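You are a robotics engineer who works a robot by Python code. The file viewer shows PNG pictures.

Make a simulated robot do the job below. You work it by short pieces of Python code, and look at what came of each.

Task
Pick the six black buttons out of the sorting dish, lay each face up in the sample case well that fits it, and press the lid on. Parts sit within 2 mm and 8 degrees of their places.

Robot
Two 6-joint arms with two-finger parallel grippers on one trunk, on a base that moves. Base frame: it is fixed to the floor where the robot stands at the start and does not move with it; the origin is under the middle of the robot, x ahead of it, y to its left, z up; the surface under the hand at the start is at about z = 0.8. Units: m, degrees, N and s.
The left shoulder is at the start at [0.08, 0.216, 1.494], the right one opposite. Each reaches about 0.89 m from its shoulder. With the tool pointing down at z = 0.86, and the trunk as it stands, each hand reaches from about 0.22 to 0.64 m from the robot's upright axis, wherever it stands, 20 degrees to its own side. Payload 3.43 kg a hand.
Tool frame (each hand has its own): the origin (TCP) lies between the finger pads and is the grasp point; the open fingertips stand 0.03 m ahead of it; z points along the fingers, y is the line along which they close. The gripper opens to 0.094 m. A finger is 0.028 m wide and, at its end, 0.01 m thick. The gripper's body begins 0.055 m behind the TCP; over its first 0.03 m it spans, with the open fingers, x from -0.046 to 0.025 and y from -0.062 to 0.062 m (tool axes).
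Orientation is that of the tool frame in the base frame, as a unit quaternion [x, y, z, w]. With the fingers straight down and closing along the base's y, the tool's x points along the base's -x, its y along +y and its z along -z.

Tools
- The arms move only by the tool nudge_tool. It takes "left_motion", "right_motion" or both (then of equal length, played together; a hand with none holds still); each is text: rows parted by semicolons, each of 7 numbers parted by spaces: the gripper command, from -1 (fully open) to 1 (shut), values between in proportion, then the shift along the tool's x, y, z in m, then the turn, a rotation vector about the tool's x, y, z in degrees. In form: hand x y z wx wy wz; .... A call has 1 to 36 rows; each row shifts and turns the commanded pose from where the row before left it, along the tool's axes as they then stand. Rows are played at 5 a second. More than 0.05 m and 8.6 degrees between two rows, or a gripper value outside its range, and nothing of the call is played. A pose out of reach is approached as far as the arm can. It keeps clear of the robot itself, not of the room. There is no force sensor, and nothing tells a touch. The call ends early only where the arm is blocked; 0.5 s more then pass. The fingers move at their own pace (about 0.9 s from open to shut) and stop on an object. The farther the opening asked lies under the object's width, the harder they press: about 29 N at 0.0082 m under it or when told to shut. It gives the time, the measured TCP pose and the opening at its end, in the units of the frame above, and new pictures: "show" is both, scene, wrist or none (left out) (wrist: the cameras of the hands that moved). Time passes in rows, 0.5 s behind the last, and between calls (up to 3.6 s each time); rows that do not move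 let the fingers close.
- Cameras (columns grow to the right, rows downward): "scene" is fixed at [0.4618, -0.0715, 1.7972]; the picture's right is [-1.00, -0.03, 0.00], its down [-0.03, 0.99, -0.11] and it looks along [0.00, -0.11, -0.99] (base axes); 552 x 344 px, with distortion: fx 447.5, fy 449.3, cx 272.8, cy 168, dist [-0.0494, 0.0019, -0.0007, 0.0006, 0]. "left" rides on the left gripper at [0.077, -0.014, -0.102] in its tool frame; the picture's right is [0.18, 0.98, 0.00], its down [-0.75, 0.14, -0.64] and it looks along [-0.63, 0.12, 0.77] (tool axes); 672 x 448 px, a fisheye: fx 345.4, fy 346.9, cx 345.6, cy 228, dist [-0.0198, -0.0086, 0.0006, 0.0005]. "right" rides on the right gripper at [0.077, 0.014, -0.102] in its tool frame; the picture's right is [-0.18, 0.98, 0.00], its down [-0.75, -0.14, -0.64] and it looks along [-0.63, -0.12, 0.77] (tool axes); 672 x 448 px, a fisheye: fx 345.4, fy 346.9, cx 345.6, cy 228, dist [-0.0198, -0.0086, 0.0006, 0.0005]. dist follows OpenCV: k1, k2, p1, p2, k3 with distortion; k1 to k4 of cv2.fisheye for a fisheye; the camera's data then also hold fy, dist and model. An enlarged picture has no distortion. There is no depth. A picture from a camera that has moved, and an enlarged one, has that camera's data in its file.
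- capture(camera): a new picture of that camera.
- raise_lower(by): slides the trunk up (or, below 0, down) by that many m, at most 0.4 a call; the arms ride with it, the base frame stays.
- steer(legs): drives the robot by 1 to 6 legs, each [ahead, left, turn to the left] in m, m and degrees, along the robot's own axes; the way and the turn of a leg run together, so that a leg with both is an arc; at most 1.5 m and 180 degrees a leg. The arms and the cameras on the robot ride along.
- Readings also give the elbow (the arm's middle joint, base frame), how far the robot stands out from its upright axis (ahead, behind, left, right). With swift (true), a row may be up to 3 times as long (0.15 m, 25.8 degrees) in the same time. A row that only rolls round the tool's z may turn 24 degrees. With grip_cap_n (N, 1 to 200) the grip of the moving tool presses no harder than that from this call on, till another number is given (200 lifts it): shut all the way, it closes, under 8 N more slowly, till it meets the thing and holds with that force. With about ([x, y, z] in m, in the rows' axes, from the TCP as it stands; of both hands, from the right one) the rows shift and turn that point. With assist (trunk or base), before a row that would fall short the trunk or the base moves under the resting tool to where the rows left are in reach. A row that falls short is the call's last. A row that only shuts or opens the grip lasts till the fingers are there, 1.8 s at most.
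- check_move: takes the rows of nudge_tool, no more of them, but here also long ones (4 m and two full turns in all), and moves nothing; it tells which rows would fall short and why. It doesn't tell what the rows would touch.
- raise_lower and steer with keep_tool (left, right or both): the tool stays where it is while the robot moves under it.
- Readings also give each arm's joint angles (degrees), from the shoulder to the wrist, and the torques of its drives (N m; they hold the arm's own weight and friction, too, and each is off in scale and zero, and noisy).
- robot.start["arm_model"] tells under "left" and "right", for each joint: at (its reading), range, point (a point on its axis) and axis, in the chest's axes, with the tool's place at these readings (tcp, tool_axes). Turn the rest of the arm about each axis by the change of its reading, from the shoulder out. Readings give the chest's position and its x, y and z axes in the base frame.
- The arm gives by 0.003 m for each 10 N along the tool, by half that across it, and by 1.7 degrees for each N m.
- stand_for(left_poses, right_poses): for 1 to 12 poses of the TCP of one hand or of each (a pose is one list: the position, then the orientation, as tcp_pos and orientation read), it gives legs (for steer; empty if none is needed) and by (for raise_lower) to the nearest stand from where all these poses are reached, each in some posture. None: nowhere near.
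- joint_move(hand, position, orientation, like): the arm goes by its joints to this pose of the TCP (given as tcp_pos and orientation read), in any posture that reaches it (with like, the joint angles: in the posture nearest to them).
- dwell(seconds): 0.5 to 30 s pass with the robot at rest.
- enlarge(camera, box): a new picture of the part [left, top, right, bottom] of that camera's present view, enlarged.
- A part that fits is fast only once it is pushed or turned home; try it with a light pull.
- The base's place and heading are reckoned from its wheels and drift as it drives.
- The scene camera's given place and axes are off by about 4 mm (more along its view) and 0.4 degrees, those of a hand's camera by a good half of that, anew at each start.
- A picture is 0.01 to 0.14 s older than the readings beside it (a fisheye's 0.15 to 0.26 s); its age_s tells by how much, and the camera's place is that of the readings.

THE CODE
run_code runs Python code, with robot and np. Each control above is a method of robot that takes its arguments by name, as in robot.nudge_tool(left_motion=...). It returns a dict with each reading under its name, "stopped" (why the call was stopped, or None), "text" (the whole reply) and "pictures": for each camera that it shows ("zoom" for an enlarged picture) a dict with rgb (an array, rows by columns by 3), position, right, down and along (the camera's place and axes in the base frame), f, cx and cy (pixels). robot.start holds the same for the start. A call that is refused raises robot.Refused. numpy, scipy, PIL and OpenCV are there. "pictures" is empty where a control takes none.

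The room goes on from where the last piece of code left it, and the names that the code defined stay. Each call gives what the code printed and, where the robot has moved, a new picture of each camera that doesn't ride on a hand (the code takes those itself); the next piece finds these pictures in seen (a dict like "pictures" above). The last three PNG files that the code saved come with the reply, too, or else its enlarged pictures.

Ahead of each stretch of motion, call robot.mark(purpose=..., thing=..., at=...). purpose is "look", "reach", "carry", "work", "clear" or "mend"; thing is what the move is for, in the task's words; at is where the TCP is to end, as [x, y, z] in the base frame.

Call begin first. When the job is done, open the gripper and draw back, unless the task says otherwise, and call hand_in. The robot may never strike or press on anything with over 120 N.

Request:
begin()

```text
The code runs in /workdir/runs/start0.
clock: 0.0
left_tcp_pos: [0.6263, 0.0544, 1.08]
left_orientation: [0.0, 1.0, 0.0, -0.001]
left_grip_width: 0.0941
left_joint angles: [-16.5, 38.4, 0.0, 67.7, 0.0, -106.1, 16.4]
left_joint torques: [0.34, 20.07, 0.54, 6.6, -0.04, -0.11, 0.01]
left_elbow: [0.3234, 0.1471, 1.2322]
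right_tcp_pos: [0.3548, -0.3387, 1.0216]
right_orientation: [0.0, 1.0, 0.0, 0.001]
right_grip_width: 0.0941
right_joint angles: [24.0, -6.7, 0.0, 121.1, 0.1, -114.4, -23.8]
right_joint torques: [-0.45, 7.04, -0.28, 9.48, -0.04, -0.03, 0.0]
right_elbow: [0.0739, -0.2164, 1.1293]
trunk travel left (down, up): [-0.825, 0.015]
robot x, y, heading: [-0.003, -0.0013, -0.1]
stands out: [0.674, 0.333, 0.304, 0.399]
chest position: [-0.0001, 0.0002, 1.4935]
chest axes: [[1.0, 0.0, -0.0002], [0.0, 1.0, 0.0001], [0.0002, -0.0001, 1.0]]
at 0 s; pictures: scene
```

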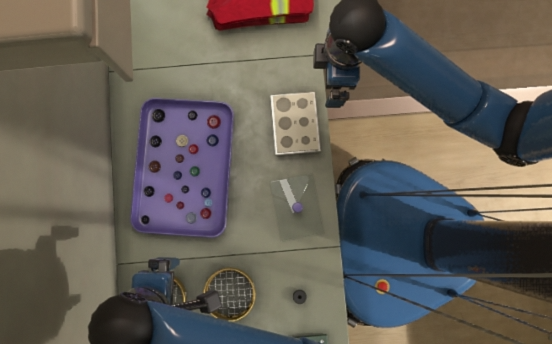

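```python
import cv2, json
from PIL import Image
print(robot.start.keys())
print({k:(v if k!='rgb' else v.shape) for k,v in robot.start['pictures']['scene'].items()})
print(robot.start['arm_model'])
a=robot.enlarge(camera='scene',box=[120,90,250,250])
b=robot.enlarge(camera='scene',box=[255,80,345,170])
c=robot.enlarge(camera='scene',box=[255,160,345,250])
for n,r in zip('abc',(a,b,c)):
    p=r['pictures']['zoom']; print({k:(v if k!='rgb' else v.shape) for k,v in p.items()})
    Image.fromarray(p['rgb']).save(n+'.png')
```

```text
dict_keys(['stopped', 'text', 'clock', 'left_tcp_pos', 'left_orientation', 'left_grip_width', 'left_joint angles', 'left_joint torques', 'left_elbow', 'right_tcp_pos', 'right_orientation', 'right_grip_width', 'right_joint angles', 'right_joint torques', 'right_elbow', 'trunk travel left (down, up)', 'robot x, y, heading', 'stands out', 'chest position', 'chest axes', 'pictures', 'arm_model'])
{'position': array([ 0.4618, -0.0715,  1.7972]), 'right': array([-0.9996, -0.0287,  0.    ]), 'down': array([-0.0285,  0.9937, -0.1086]), 'along': array([ 0.0031, -0.1086, -0.9941]), 'f': 447.5, 'cx': 272.8, 'cy': 168.0, 'fy': 449.3, 'dist': array([-0.0494,  0.0019, -0.0007,  0.0006,  0.    ]), 'model': 'radial', 'age_s': 0.032, 'rgb': (344, 552, 3)}
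{'left': {'at': [-16.46, 38.4, 0.0, 67.74, -0.01, -106.14, 16.44], 'range': [[-107.0, 107.0], [-66.0, 124.0], [0.0, 0.0], [2.0, 147.0], [-164.0, 164.0], [-115.0, 115.0], [-172.0, 172.0]], 'point': [[0.0796, 0.2157, 0.1021], [0.0797, 0.2157, 0.0002], [0.1444, 0.1966, -0.085], [0.3234, 0.1437, -0.2608], [0.4269, 0.1131, -0.2681], [0.6258, 0.0543, -0.208], [0.6258, 0.0543, -0.278]], 'axis': [[-0.0002, 0.0001, 1.0], [-0.2834, -0.959, 0.0], [0.0, 0.0, 0.0], [-0.2834, -0.959, 0.0], [-0.9212, 0.2722, -0.2781], [-0.2833, -0.959, -0.0001], [-0.0002, -0.0001, 1.0]], 'slides': [False, False, False, False, False, False, False], 'tcp': [0.6259, 0.0544, -0.413], 'tool_axes': [[-1.0, 0.0004, -0.0002], [0.0004, 1.0, 0.0001], [0.0002, 0.0001, -1.0]]}, 'right': {'at': [24.0, -6.67, 0.0, 121.13, 0.06, -114.39, -23.84], 'range': [[-107.0, 107.0], [-66.0, 124.0], [0.0, 0.0], [2.0, 147.0], [-164.0, 164.0], [-115.0, 115.0], [-172.0, 172.0]], 'point': [[0.0796, -0.2155, 0.1021], [0.0797, -0.2155, 0.0002], [0.0681, -0.2104, -0.1078], [0.0748, -0.2134, -0.364], [0.1733, -0.2572, -0.3556], [0.3529, -0.3372, -0.2662], [0.353, -0.3371, -0.3362]], 'axis': [[0.0002, -0.0001, -1.0], [-0.4067, -0.9136, 0.0], [0.0, 0.0, 0.0], [-0.4067, -0.9136, 0.0], [0.8315, -0.3702, 0.4142], [-0.4062, -0.9138, -0.0011], [0.0016, 0.0005, -1.0]], 'slides': [False, False, False, False, False, False, False], 'tcp': [0.3532, -0.3371, -0.4712], 'tool_axes': [[-1.0, 0.0023, -0.0016], [0.0023, 1.0, 0.0005], [0.0016, 0.0005, -1.0]]}}
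{'position': array([ 0.4618, -0.0715,  1.7972]), 'right': array([-0.9996, -0.0287,  0.    ]), 'down': array([-0.0285,  0.9937, -0.1086]), 'along': array([ 0.0031, -0.1086, -0.9941]), 'f': 965.6, 'cx': 466.8, 'cy': 168.6, 'age_s': 0.032, 'rgb': (347, 552, 3)}
{'position': array([ 0.4618, -0.0715,  1.7972]), 'right': array([-0.9996, -0.0287,  0.    ]), 'down': array([-0.0285,  0.9937, -0.1086]), 'along': array([ 0.0031, -0.1086, -0.9941]), 'f': 1726.1, 'cx': 170.7, 'cy': 338.7, 'age_s': 0.032, 'rgb': (347, 552, 3)}
{'position': array([ 0.4618, -0.0715,  1.7972]), 'right': array([-0.9996, -0.0287,  0.    ]), 'down': array([-0.0285,  0.9937, -0.1086]), 'along': array([ 0.0031, -0.1086, -0.9941]), 'f': 1726.1, 'cx': 170.7, 'cy': 30.6, 'age_s': 0.032, 'rgb': (347, 552, 3)}
at 0 s; pictures: a.png, b.png, c.png
```

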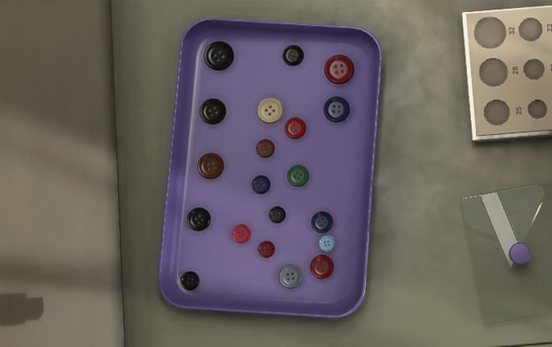

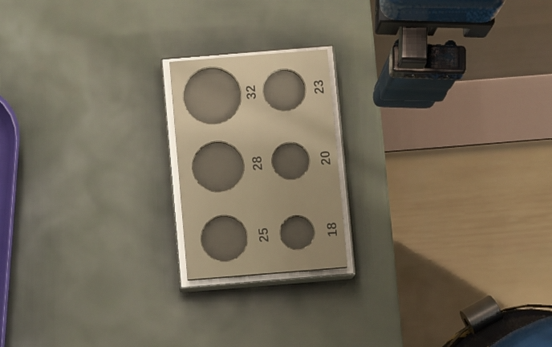

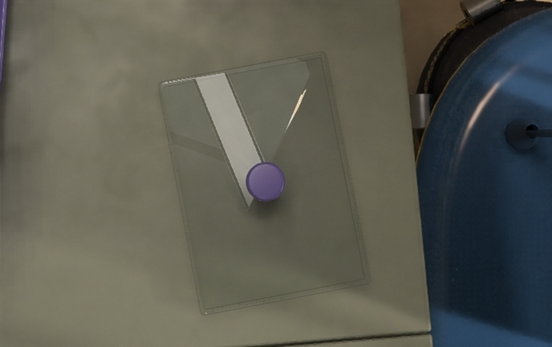

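```python
def save(p,n,scale=1):
    im=Image.fromarray(p['rgb'])
    if scale!=1: im=im.resize((int(im.width*scale),int(im.height*scale)),Image.LANCZOS)
    im.save(n)
def meta(p): return {k:(np.round(v,4).tolist() if isinstance(v,np.ndarray) else v) for k,v in p.items() if k!='rgb'}
L0=robot.capture(camera='left')['pictures']['left']; R0=robot.capture(camera='right')['pictures']['right']
print(meta(L0));print(meta(R0))
save(L0,'a.png',1.5);save(R0,'b.png',1.5)
S0=robot.capture(camera='scene')['pictures']['scene']; save(S0,'c.png',2.5)
```

```text
{'position': [0.5499, 0.0391, 1.1823], 'right': [-0.1836, 0.983, 0.0002], 'down': [0.753, 0.1405, 0.6427], 'along': [0.6318, 0.1182, -0.766], 'f': 345.4, 'cx': 345.6, 'cy': 228.0, 'fy': 346.9, 'dist': [-0.0198, -0.0086, 0.0006, 0.0005], 'model': 'fisheye', 'age_s': 0.221}
{'position': [0.278, -0.3229, 1.1244], 'right': [0.187, 0.9824, 0.0003], 'down': [0.7528, -0.1435, 0.6424], 'along': [0.6312, -0.1199, -0.7663], 'f': 345.4, 'cx': 345.6, 'cy': 228.0, 'fy': 346.9, 'dist': [-0.0198, -0.0086, 0.0006, 0.0005], 'model': 'fisheye', 'age_s': 0.194}
at 0 s; pictures: a.png, b.png, c.png
```

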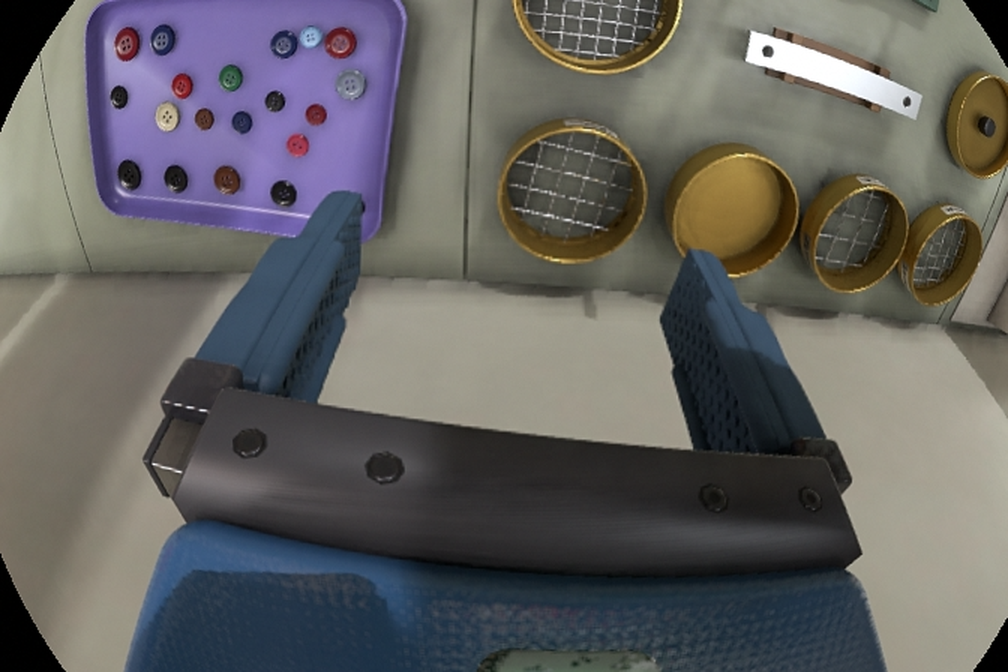

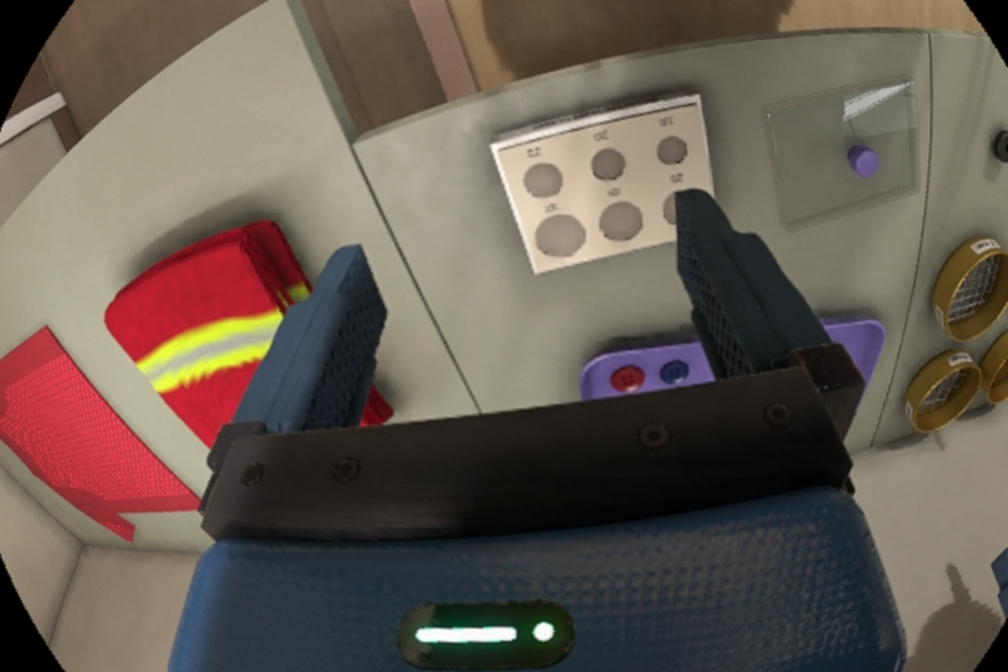

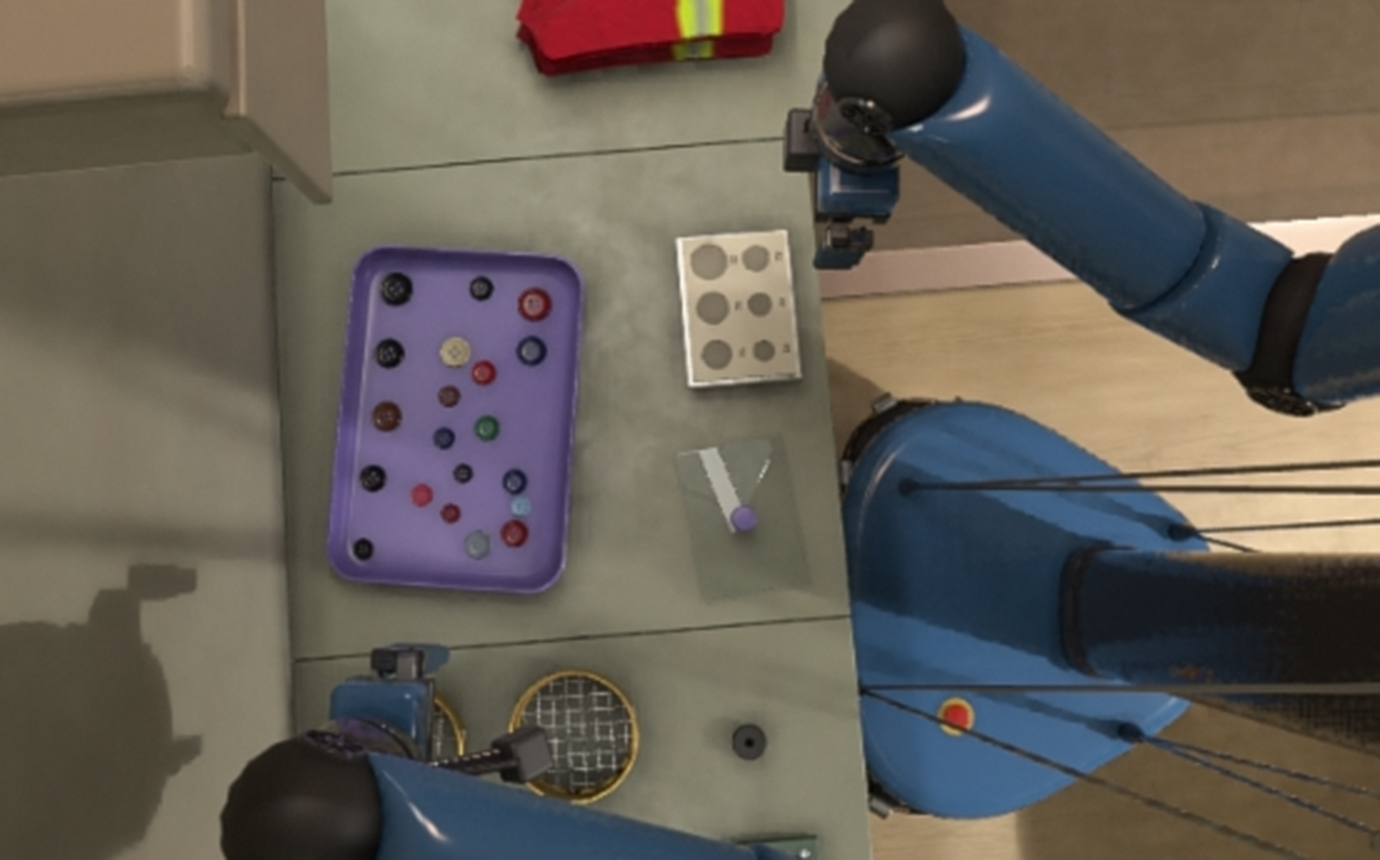

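```python
bpx={'A':(158.4,115.6),'B':(192.4,115.4),'C':(155.4,141.4),'D':(149,191),'E':(185,189.4),'F':(145.2,219.5)}
tiles=[];ZS={}
for k,(u,v) in bpx.items():
    p=robot.enlarge(camera='scene',box=[int(u-29),int(v-18),int(u+29),int(v+18)])['pictures']['zoom']
    ZS[k]=p; 
    tiles.append(p['rgb']); print(k,meta(p),p['rgb'].shape)
h=min(t.shape[0] for t in tiles)
im=np.vstack([np.hstack([t[:h] for t in tiles[:3]]),np.hstack([t[:h] for t in tiles[3:]])])
Image.fromarray(im).save('a.png')
p=robot.enlarge(camera='left',box=[50,0,280,165])['pictures']['zoom']; save(p,'b.png',1.6); print(meta(p)); ZL=p
```

```text
A {'position': [0.4618, -0.0715, 1.7972], 'right': [-0.9996, -0.0287, 0.0], 'down': [-0.0285, 0.9937, -0.1086], 'along': [0.0031, -0.1086, -0.9941], 'f': 4202.4, 'cx': 1359.3, 'cy': 671.3, 'age_s': 0.032} (347, 552, 3)
B {'position': [0.4618, -0.0715, 1.7972], 'right': [-0.9996, -0.0287, 0.0], 'down': [-0.0285, 0.9937, -0.1086], 'along': [0.0031, -0.1086, -0.9941], 'f': 4226.7, 'cx': 1041.7, 'cy': 673.4, 'age_s': 0.032} (347, 552, 3)
C {'position': [0.4618, -0.0715, 1.7972], 'right': [-0.9996, -0.0287, 0.0], 'down': [-0.0285, 0.9937, -0.1086], 'along': [0.0031, -0.1086, -0.9941], 'f': 4208.4, 'cx': 1389.0, 'cy': 427.4, 'age_s': 0.032} (347, 552, 3)
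D {'position': [0.4618, -0.0715, 1.7972], 'right': [-0.9996, -0.0287, 0.0], 'down': [-0.0285, 0.9937, -0.1086], 'along': [0.0031, -0.1086, -0.9941], 'f': 4202.4, 'cx': 1445.0, 'cy': -43.3, 'age_s': 0.032} (347, 552, 3)
E {'position': [0.4618, -0.0715, 1.7972], 'right': [-0.9996, -0.0287, 0.0], 'down': [-0.0285, 0.9937, -0.1086], 'along': [0.0031, -0.1086, -0.9941], 'f': 4226.7, 'cx': 1107.9, 'cy': -25.1, 'age_s': 0.032} (347, 552, 3)
F {'position': [0.4618, -0.0715, 1.7972], 'right': [-0.9996, -0.0287, 0.0], 'down': [-0.0285, 0.9937, -0.1086], 'along': [0.0031, -0.1086, -0.9941], 'f': 4190.4, 'cx': 1480.4, 'cy': -306.0, 'age_s': 0.032} (347, 552, 3)
{'position': [0.5499, 0.0391, 1.1823], 'right': [-0.1836, 0.983, 0.0002], 'down': [0.753, 0.1405, 0.6427], 'along': [0.6318, 0.1182, -0.766], 'f': 466.5, 'cx': 762.7, 'cy': 672.3, 'age_s': 0.221}
at 0 s; pictures: a.png, b.png
```

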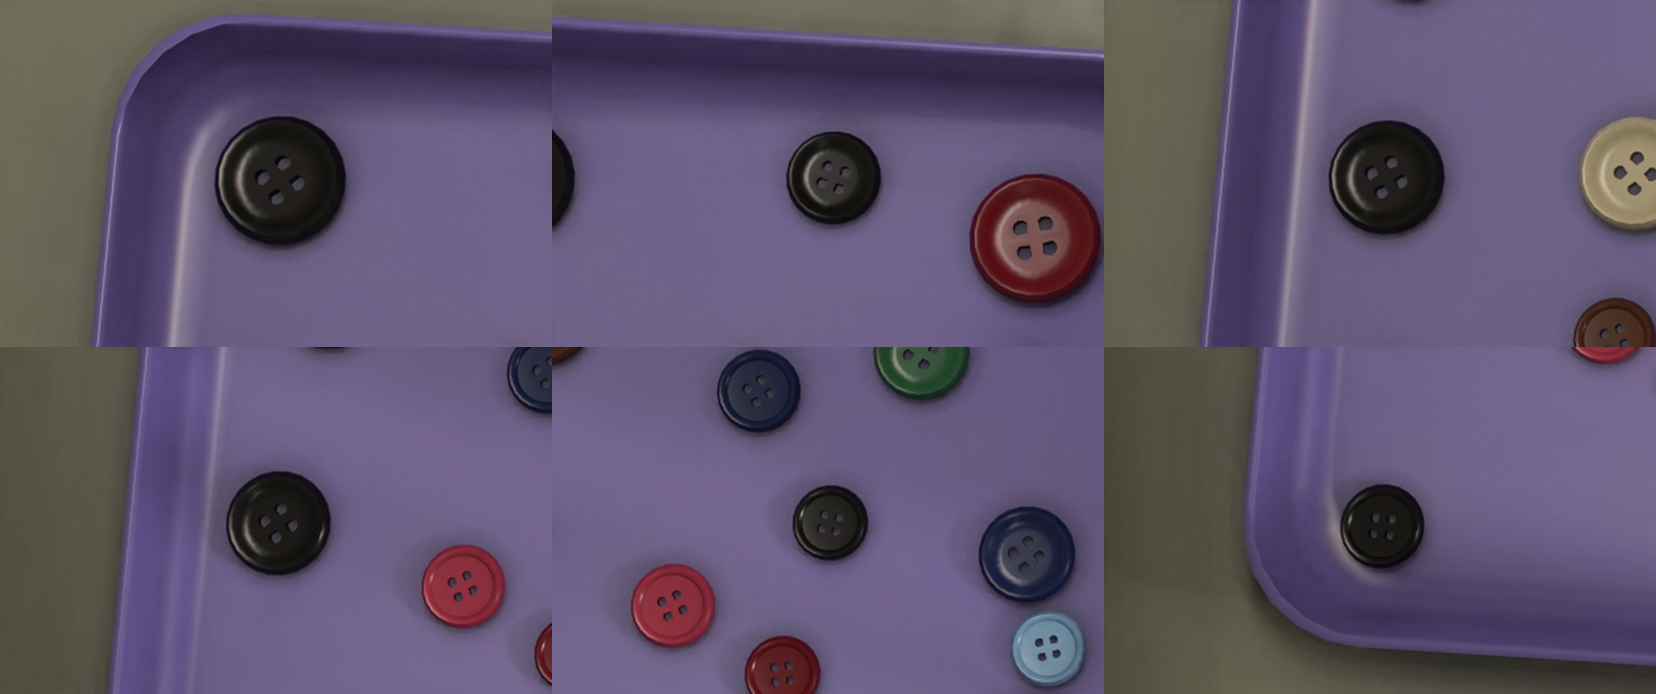

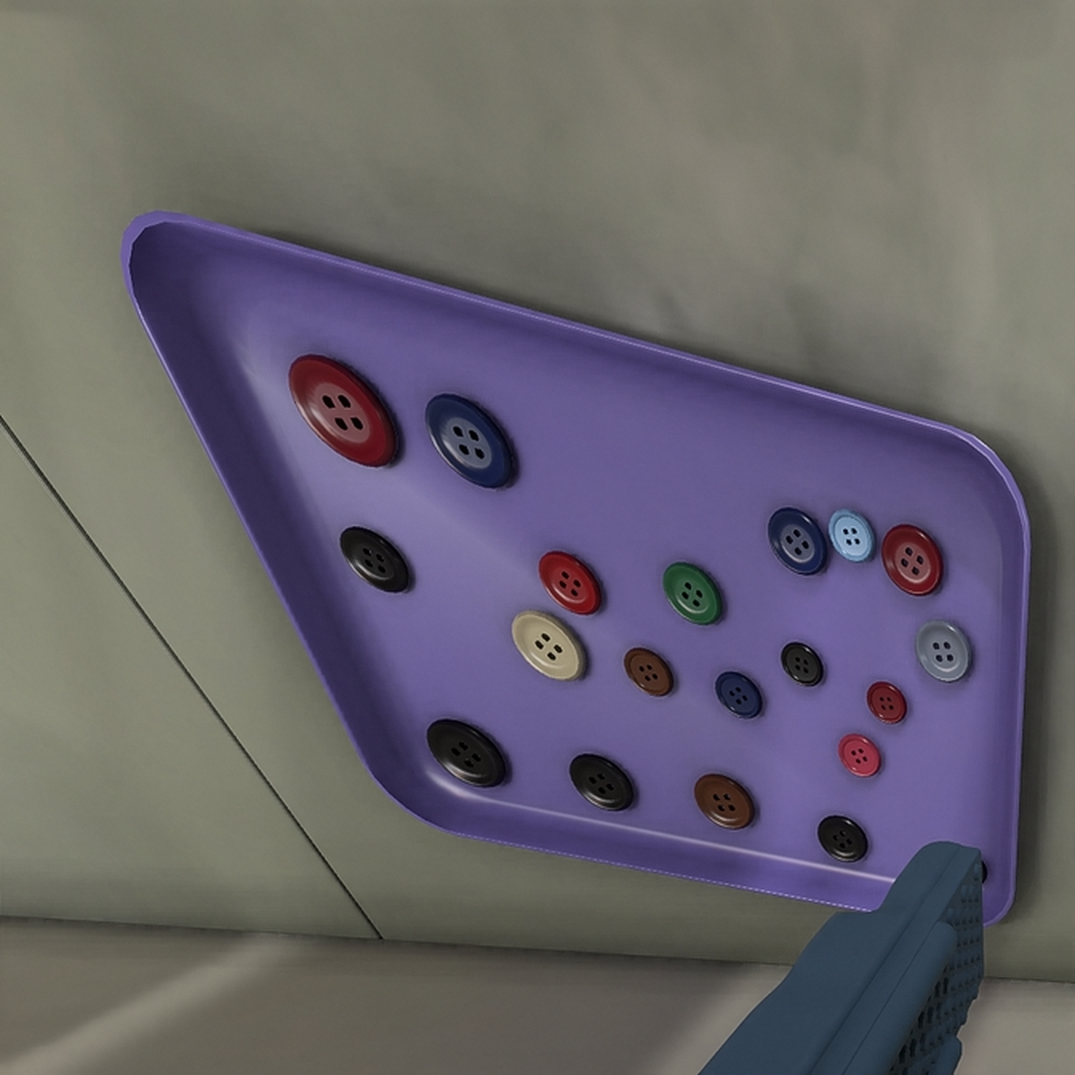

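```python
from scipy.spatial.transform import Rotation as Rot
from scipy.optimize import least_squares
def Rc(p): return np.array([p['right'],p['down'],p['along']]).T  # cam->base
def orth(R):
    u,s,vt=np.linalg.svd(R); return u@vt
def proj(p,X):
    X=np.atleast_2d(np.array(X,float)); c=(X-p['position'])@orth(Rc(p))
    fx=p['f']; fy=p.get('fy',fx); m=p.get('model')
    x=c[:,0]/c[:,2]; y=c[:,1]/c[:,2]
    if m=='fisheye':
        r=np.hypot(c[:,0],c[:,1]); th=np.arctan2(r,c[:,2]); k=p['dist']
        td=th*(1+k[0]*th**2+k[1]*th**4+k[2]*th**6+k[3]*th**8)
        x=td*c[:,0]/np.maximum(r,1e-12); y=td*c[:,1]/np.maximum(r,1e-12)
    elif m=='radial':
        k1,k2,p1,p2,k3=p['dist']; r2=x*x+y*y; s=1+k1*r2+k2*r2**2+k3*r2**3
        x,y=x*s+2*p1*x*y+p2*(r2+2*x*x), y*s+p1*(r2+2*y*y)+2*p2*x*y
    return np.c_[fx*x+p['cx'],fy*y+p['cy']]
def ray(p,uv):
    uv=np.atleast_2d(np.array(uv,float)); fx=p['f']; fy=p.get('fy',fx); m=p.get('model')
    x=(uv[:,0]-p['cx'])/fx; y=(uv[:,1]-p['cy'])/fy
    if m=='fisheye':
        td=np.hypot(x,y); th=td.copy(); k=p['dist']
        for i in range(20): th=td/(1+k[0]*th**2+k[1]*th**4+k[2]*th**6+k[3]*th**8)
        s=np.sin(th)/np.maximum(td,1e-12); d=np.c_[x*s,y*s,np.cos(th)]
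    else:
        if m=='radial':
            K=np.eye(3); q=cv2.undistortPoints(np.c_[x,y].reshape(-1,1,2),K,np.array(p['dist'])).reshape(-1,2); x,y=q[:,0],q[:,1]
        d=np.c_[x,y,np.ones(len(x))]
    d=d@orth(Rc(p)).T
    return d/np.linalg.norm(d,axis=1)[:,None]
def onz(p,uv,z):
    d=ray(p,uv); t=(z-p['position'][2])/d[:,2]
    return p['position']+d*t[:,None]
def tri(obs):
    A=np.zeros((3,3));b=np.zeros(3);L=[]
    for p,uv in obs:
        d=ray(p,uv)[0]; M=np.eye(3)-np.outer(d,d); A+=M;b+=M@p['position'];L.append((M,p['position']))
    X=np.linalg.solve(A,b)
    return X,[round(float(np.linalg.norm(M@(X-o))),4) for M,o in L]
np.set_printoptions(precision=4,suppress=True,linewidth=160)
zs={'A':(280.5,180.5),'B':(281.5,178),'C':(282.5,177.5),'D':(278.5,175.5),'E':(278.5,175.5),'F':(278,179)}
zl={'A':(467,752),'B':(375,559),'C':(602,782),'D':(842,838),'E':(802,664)}
for k in zs:
    if k in zl: print(k,tri([(ZS[k],zs[k]),(ZL,np.array(zl[k])/1.6)]))
    print(k,onz(ZS[k],zs[k],0.805))
tiles=[]
ZL2={}
for k in 'ABCDE':
    X=tri([(ZS[k],zs[k]),(ZL,np.array(zl[k])/1.6)])[0]
    u,v=proj(L0,X)[0]
    p=robot.enlarge(camera='left',box=[int(u-16),int(v-16),int(u+16),int(v+16)])['pictures']['zoom'];ZL2[k]=p
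    tiles.append(cv2.resize(p['rgb'],(500,500),interpolation=cv2.INTER_CUBIC))
tiles.append(np.zeros_like(tiles[0]))
im=np.vstack([np.hstack(tiles[:3]),np.hstack(tiles[3:])])
im=(255*(im/255.)**0.6).astype(np.uint8)
Image.fromarray(im).save('a.png')
tiles=[cv2.resize(ZS[k]['rgb'][95:265,195:365],(510,510),interpolation=cv2.INTER_CUBIC) for k in 'ABCDEF']
im=np.vstack([np.hstack(tiles[:3]),np.hstack(tiles[3:])])
im=(255*(im/255.)**0.6).astype(np.uint8)
Image.fromarray(im).save('b.png')
```

```text
A (array([ 0.7237, -0.2892,  0.8151]), [0.0014, 0.0014])
A [[ 0.7277 -0.2912  0.805 ]]
B (array([ 0.6472, -0.2915,  0.8158]), [0.0009, 0.0009])
B [[ 0.6501 -0.2938  0.805 ]]
C (array([ 0.7265, -0.2309,  0.8158]), [0.0012, 0.0012])
C [[ 0.7307 -0.2323  0.805 ]]
D (array([ 0.734 , -0.1202,  0.8169]), [0.0016, 0.0016])
D [[ 0.7388 -0.12    0.805 ]]
E (array([ 0.6546, -0.1263,  0.8186]), [0.001, 0.001])
E [[ 0.6583 -0.1269  0.805 ]]
F [[ 0.7443 -0.057   0.805 ]]
at 0 s; pictures: a.png, b.png
```

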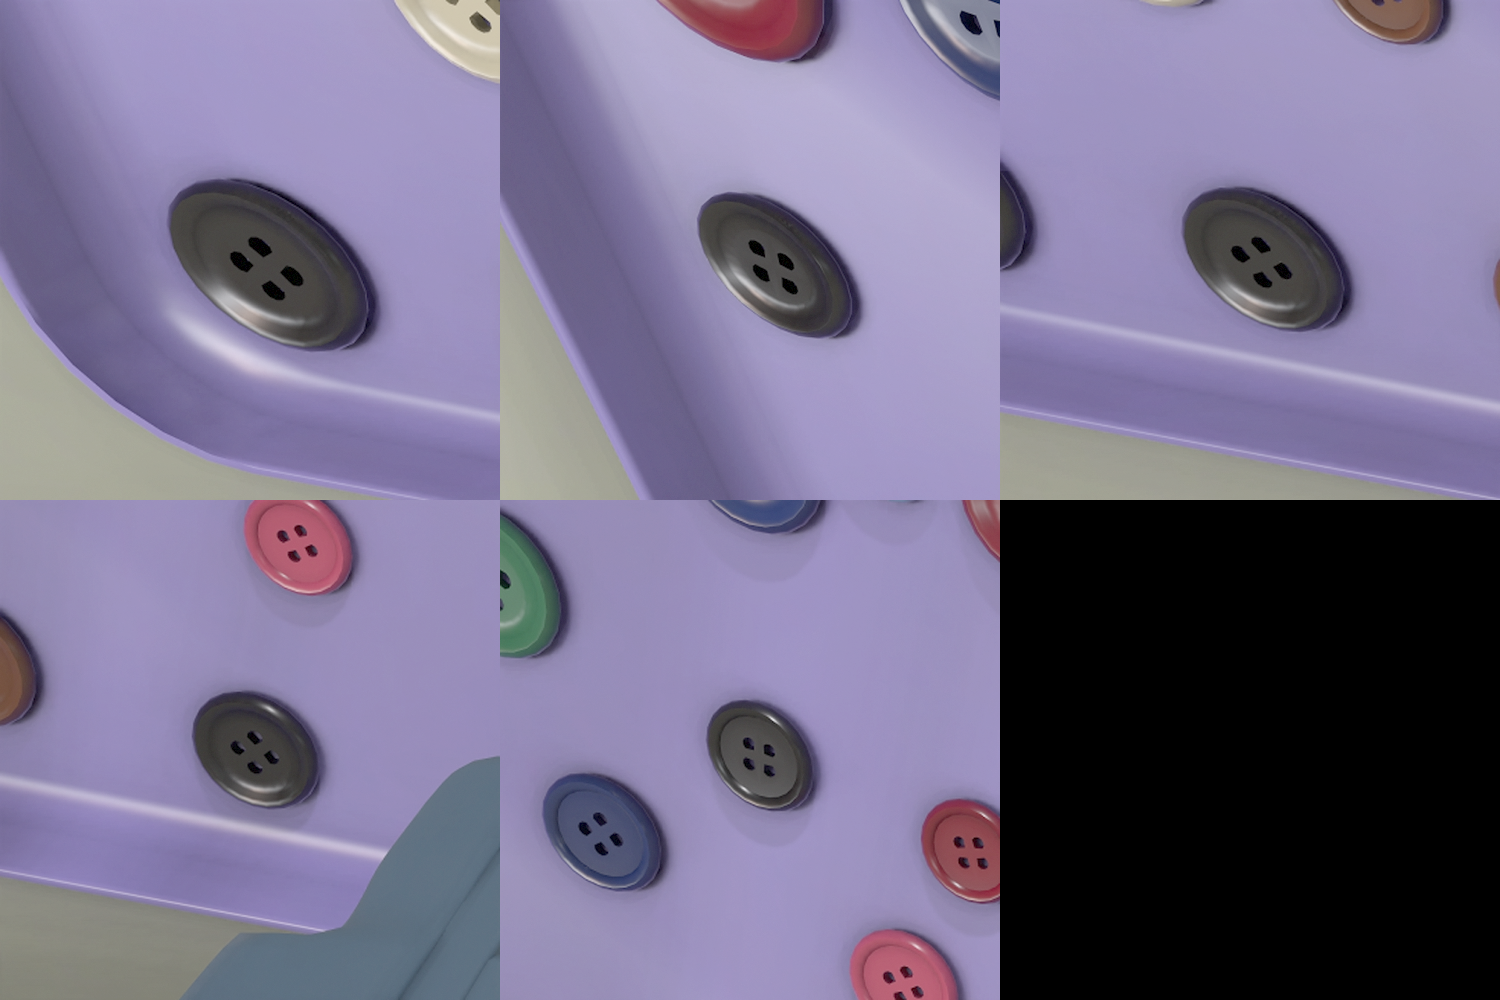

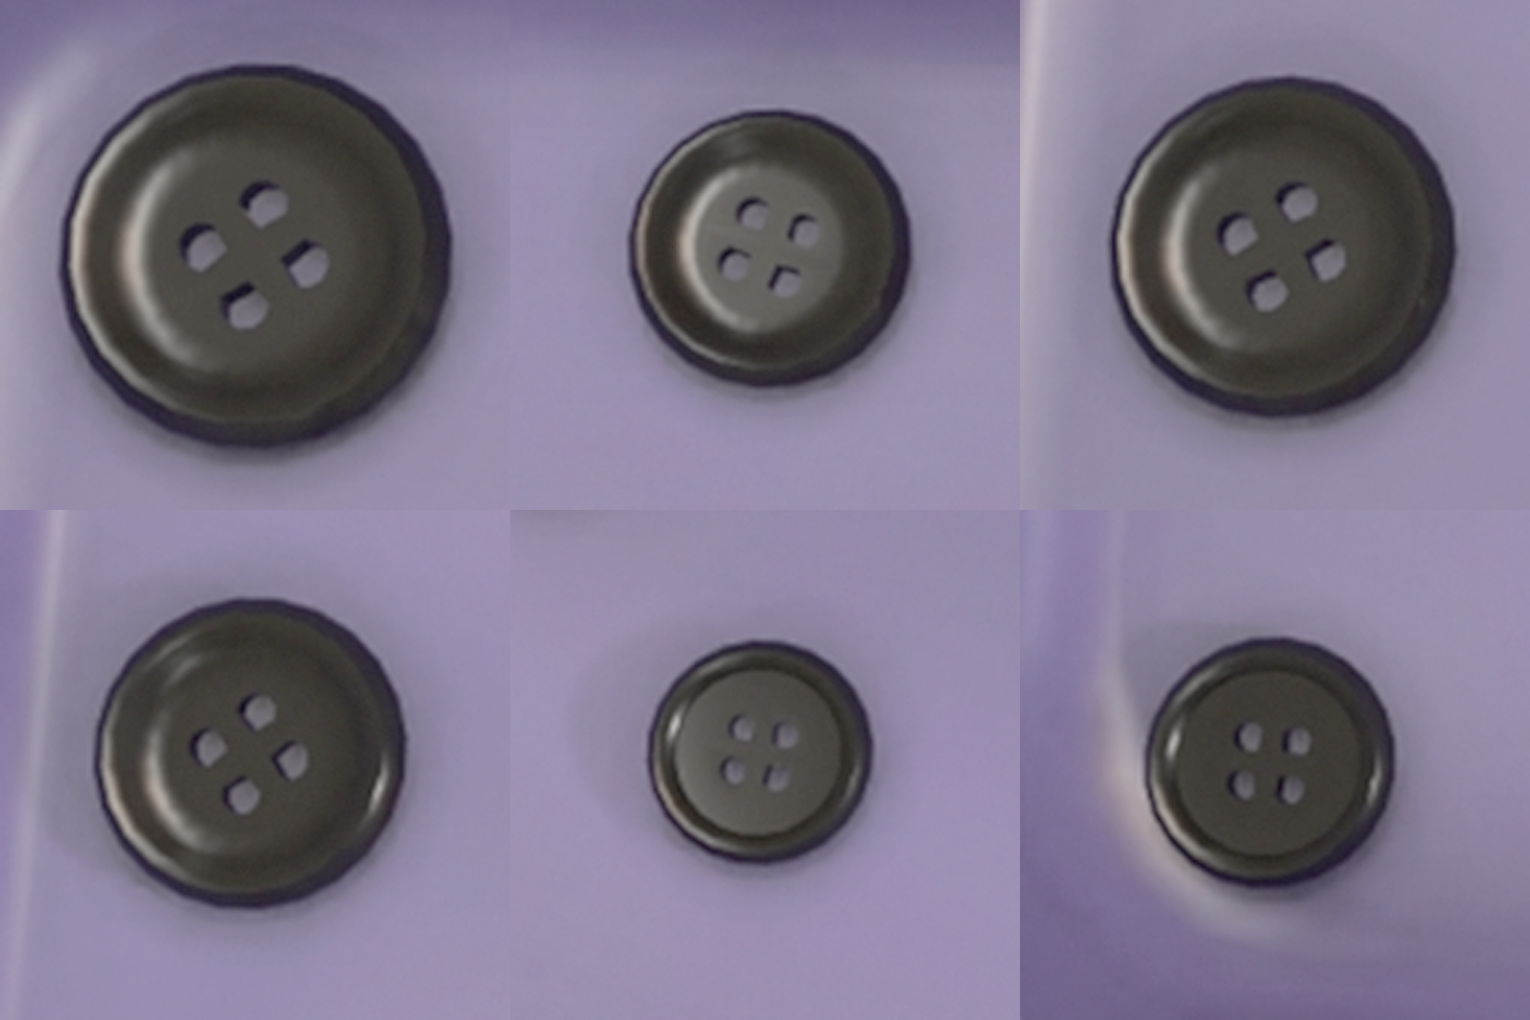

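```python
def zoom(cam,box): return robot.enlarge(camera=cam,box=[int(round(b)) for b in box])['pictures']['zoom']
Zb=zoom('scene',[300,130,500,340]); save(Zb,'a.png',2)
Zc=zoom('right',[320,50,490,195]); save(Zc,'b.png',1.8)
Zl=zoom('right',[495,40,630,160]); save(Zl,'c.png',1.8)
for z in (Zb,Zc,Zl): print(meta(z),z['rgb'].shape)
print(onz(S0,[[327,118],[343,300],[110,70],[117,300]],0.805))
```

```text
{'position': [0.4618, -0.0715, 1.7972], 'right': [-0.9996, -0.0287, 0.0], 'down': [-0.0285, 0.9937, -0.1086], 'along': [0.0031, -0.1086, -0.9941], 'f': 727.4, 'cx': 79.7, 'cy': 62.1, 'age_s': 0.032} (347, 552, 3)
{'position': [0.278, -0.3229, 1.1244], 'right': [0.187, 0.9824, 0.0003], 'down': [0.7528, -0.1435, 0.6424], 'along': [0.6312, -0.1199, -0.7663], 'f': 1156.1, 'cx': 94.9, 'cy': 745.2, 'age_s': 0.194} (672, 672, 3)
{'position': [0.278, -0.3229, 1.1244], 'right': [0.187, 0.9824, 0.0003], 'down': [0.7528, -0.1435, 0.6424], 'along': [0.6312, -0.1199, -0.7663], 'f': 770.6, 'cx': -363.0, 'cy': 758.6, 'age_s': 0.194} (672, 672, 3)
[[ 0.3457 -0.2965  0.805 ]
 [ 0.3042  0.1031  0.805 ]
 [ 0.8468 -0.3953  0.805 ]
 [ 0.797   0.1189  0.805 ]]
at 0 s; pictures: a.png, b.png, c.png
```

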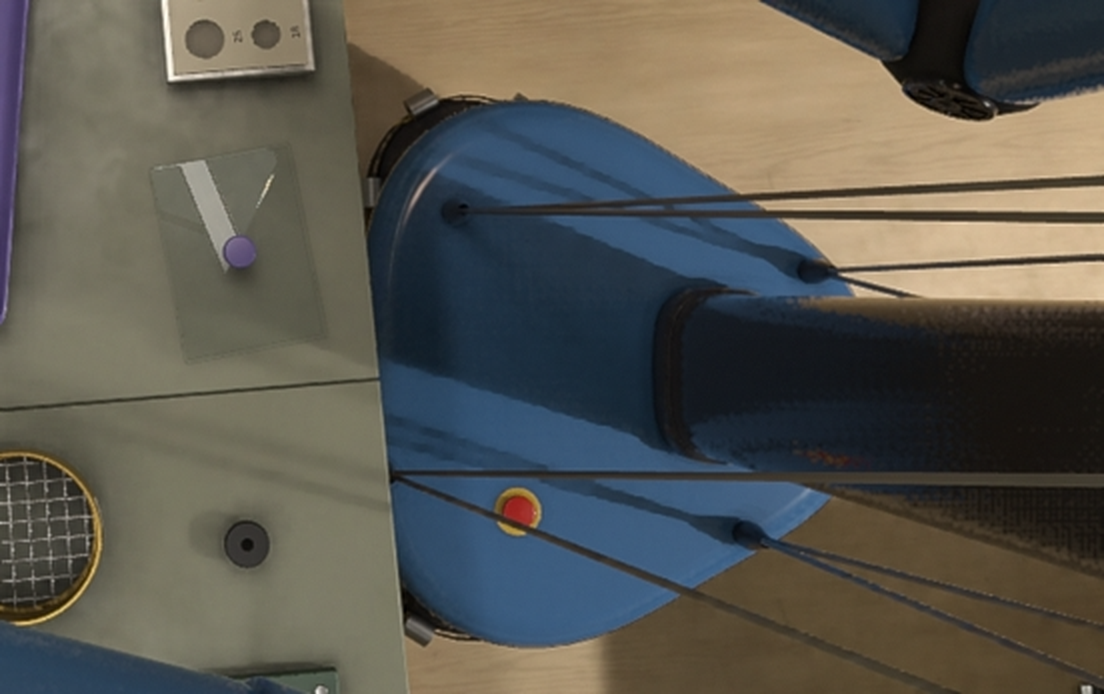

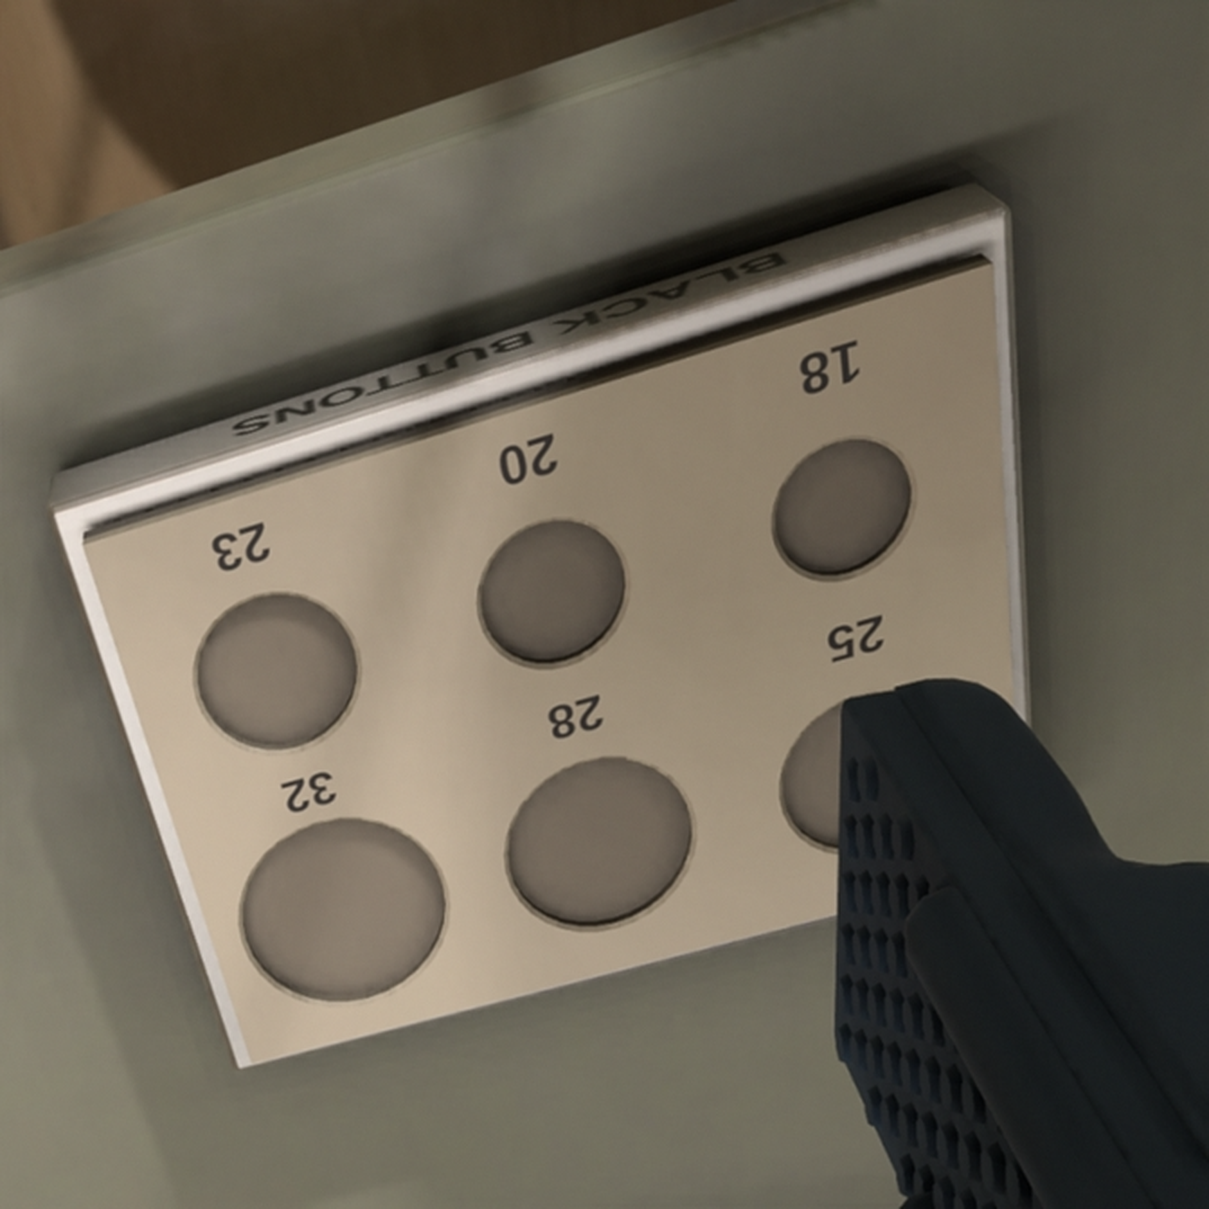

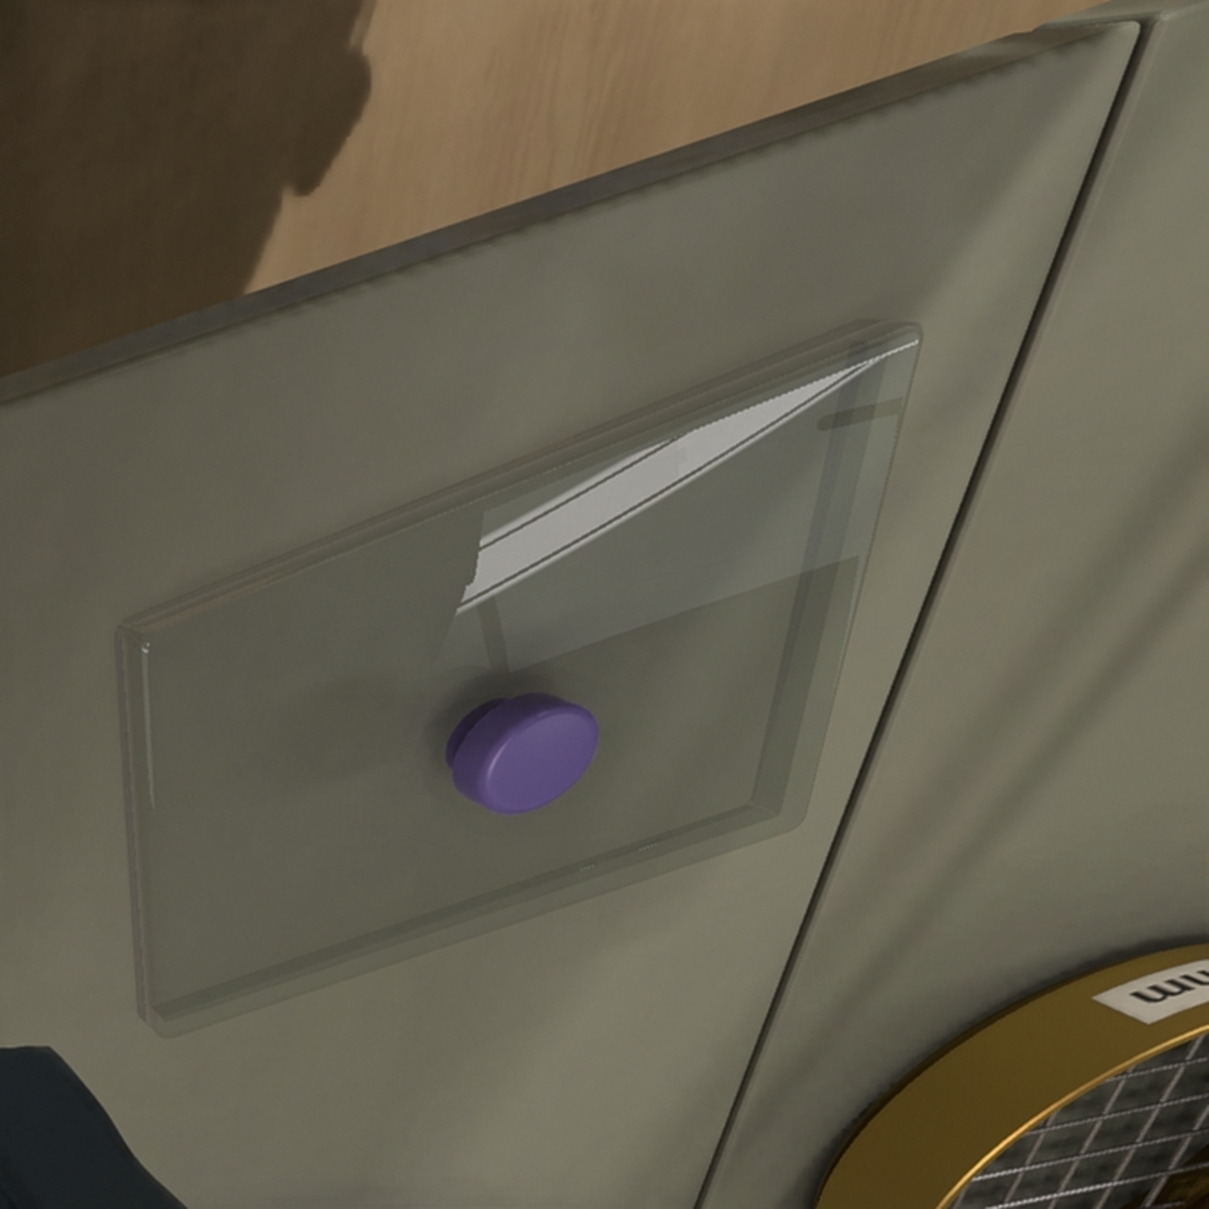

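```python
Zw=zoom('scene',[0,0,200,125]); save(Zw,'a.png',2); print(meta(Zw))
Q=[0,1,0,0]
poses=[[0.727,-0.29,0.835]+Q,[0.742,-0.057,0.835]+Q,[0.742,-0.057,0.88]+Q,[0.39,-0.24,0.88]+Q,[0.39,-0.24,0.85]+Q,[0.41,-0.09,0.87]+Q]
r=robot.stand_for(right_poses=poses); print(r['text'])
print(onz(Zb,np.array([[420,100],[373,190],[520,97],[418,630],[490,640],[370,170],[400,120],[450,97]])/2,0.08))
print(onz(Zb,np.array([[368,250],[380,190],[420,140],[520,100],[530,646],[400,580]])/2,0.25))
Zf=zoom('right',[130,150,290,310]); save(Zf,'b.png',1.5)
Zg=zoom('right',[425,115,585,275]); save(Zg,'c.png',1.5)
```

```text
{'position': [0.4618, -0.0715, 1.7972], 'right': [-0.9996, -0.0287, 0.0], 'down': [-0.0285, 0.9937, -0.1086], 'along': [0.0031, -0.1086, -0.9941], 'f': 1191.4, 'cx': 746.1, 'cy': 458.9, 'age_s': 0.032}
legs: [[0.15, -0.15, 0.0], [0.0, 0.0, 30.0]]
by: -0.1
[[ 0.1581 -0.2969  0.08  ]
 [ 0.2126 -0.1881  0.08  ]
 [ 0.0392 -0.3039  0.08  ]
 [ 0.1548  0.3143  0.08  ]
 [ 0.0724  0.323   0.08  ]
 [ 0.2165 -0.2117  0.08  ]
 [ 0.1817 -0.2723  0.08  ]
 [ 0.1225 -0.3015  0.08  ]]
[[ 0.2418 -0.1128  0.25  ]
 [ 0.2299 -0.1768  0.25  ]
 [ 0.1878 -0.2315  0.25  ]
 [ 0.0811 -0.2777  0.25  ]
 [ 0.0698  0.2887  0.25  ]
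 [ 0.2043  0.2265  0.25  ]]
at 0 s; pictures: scene, a.png, b.png, c.png
```

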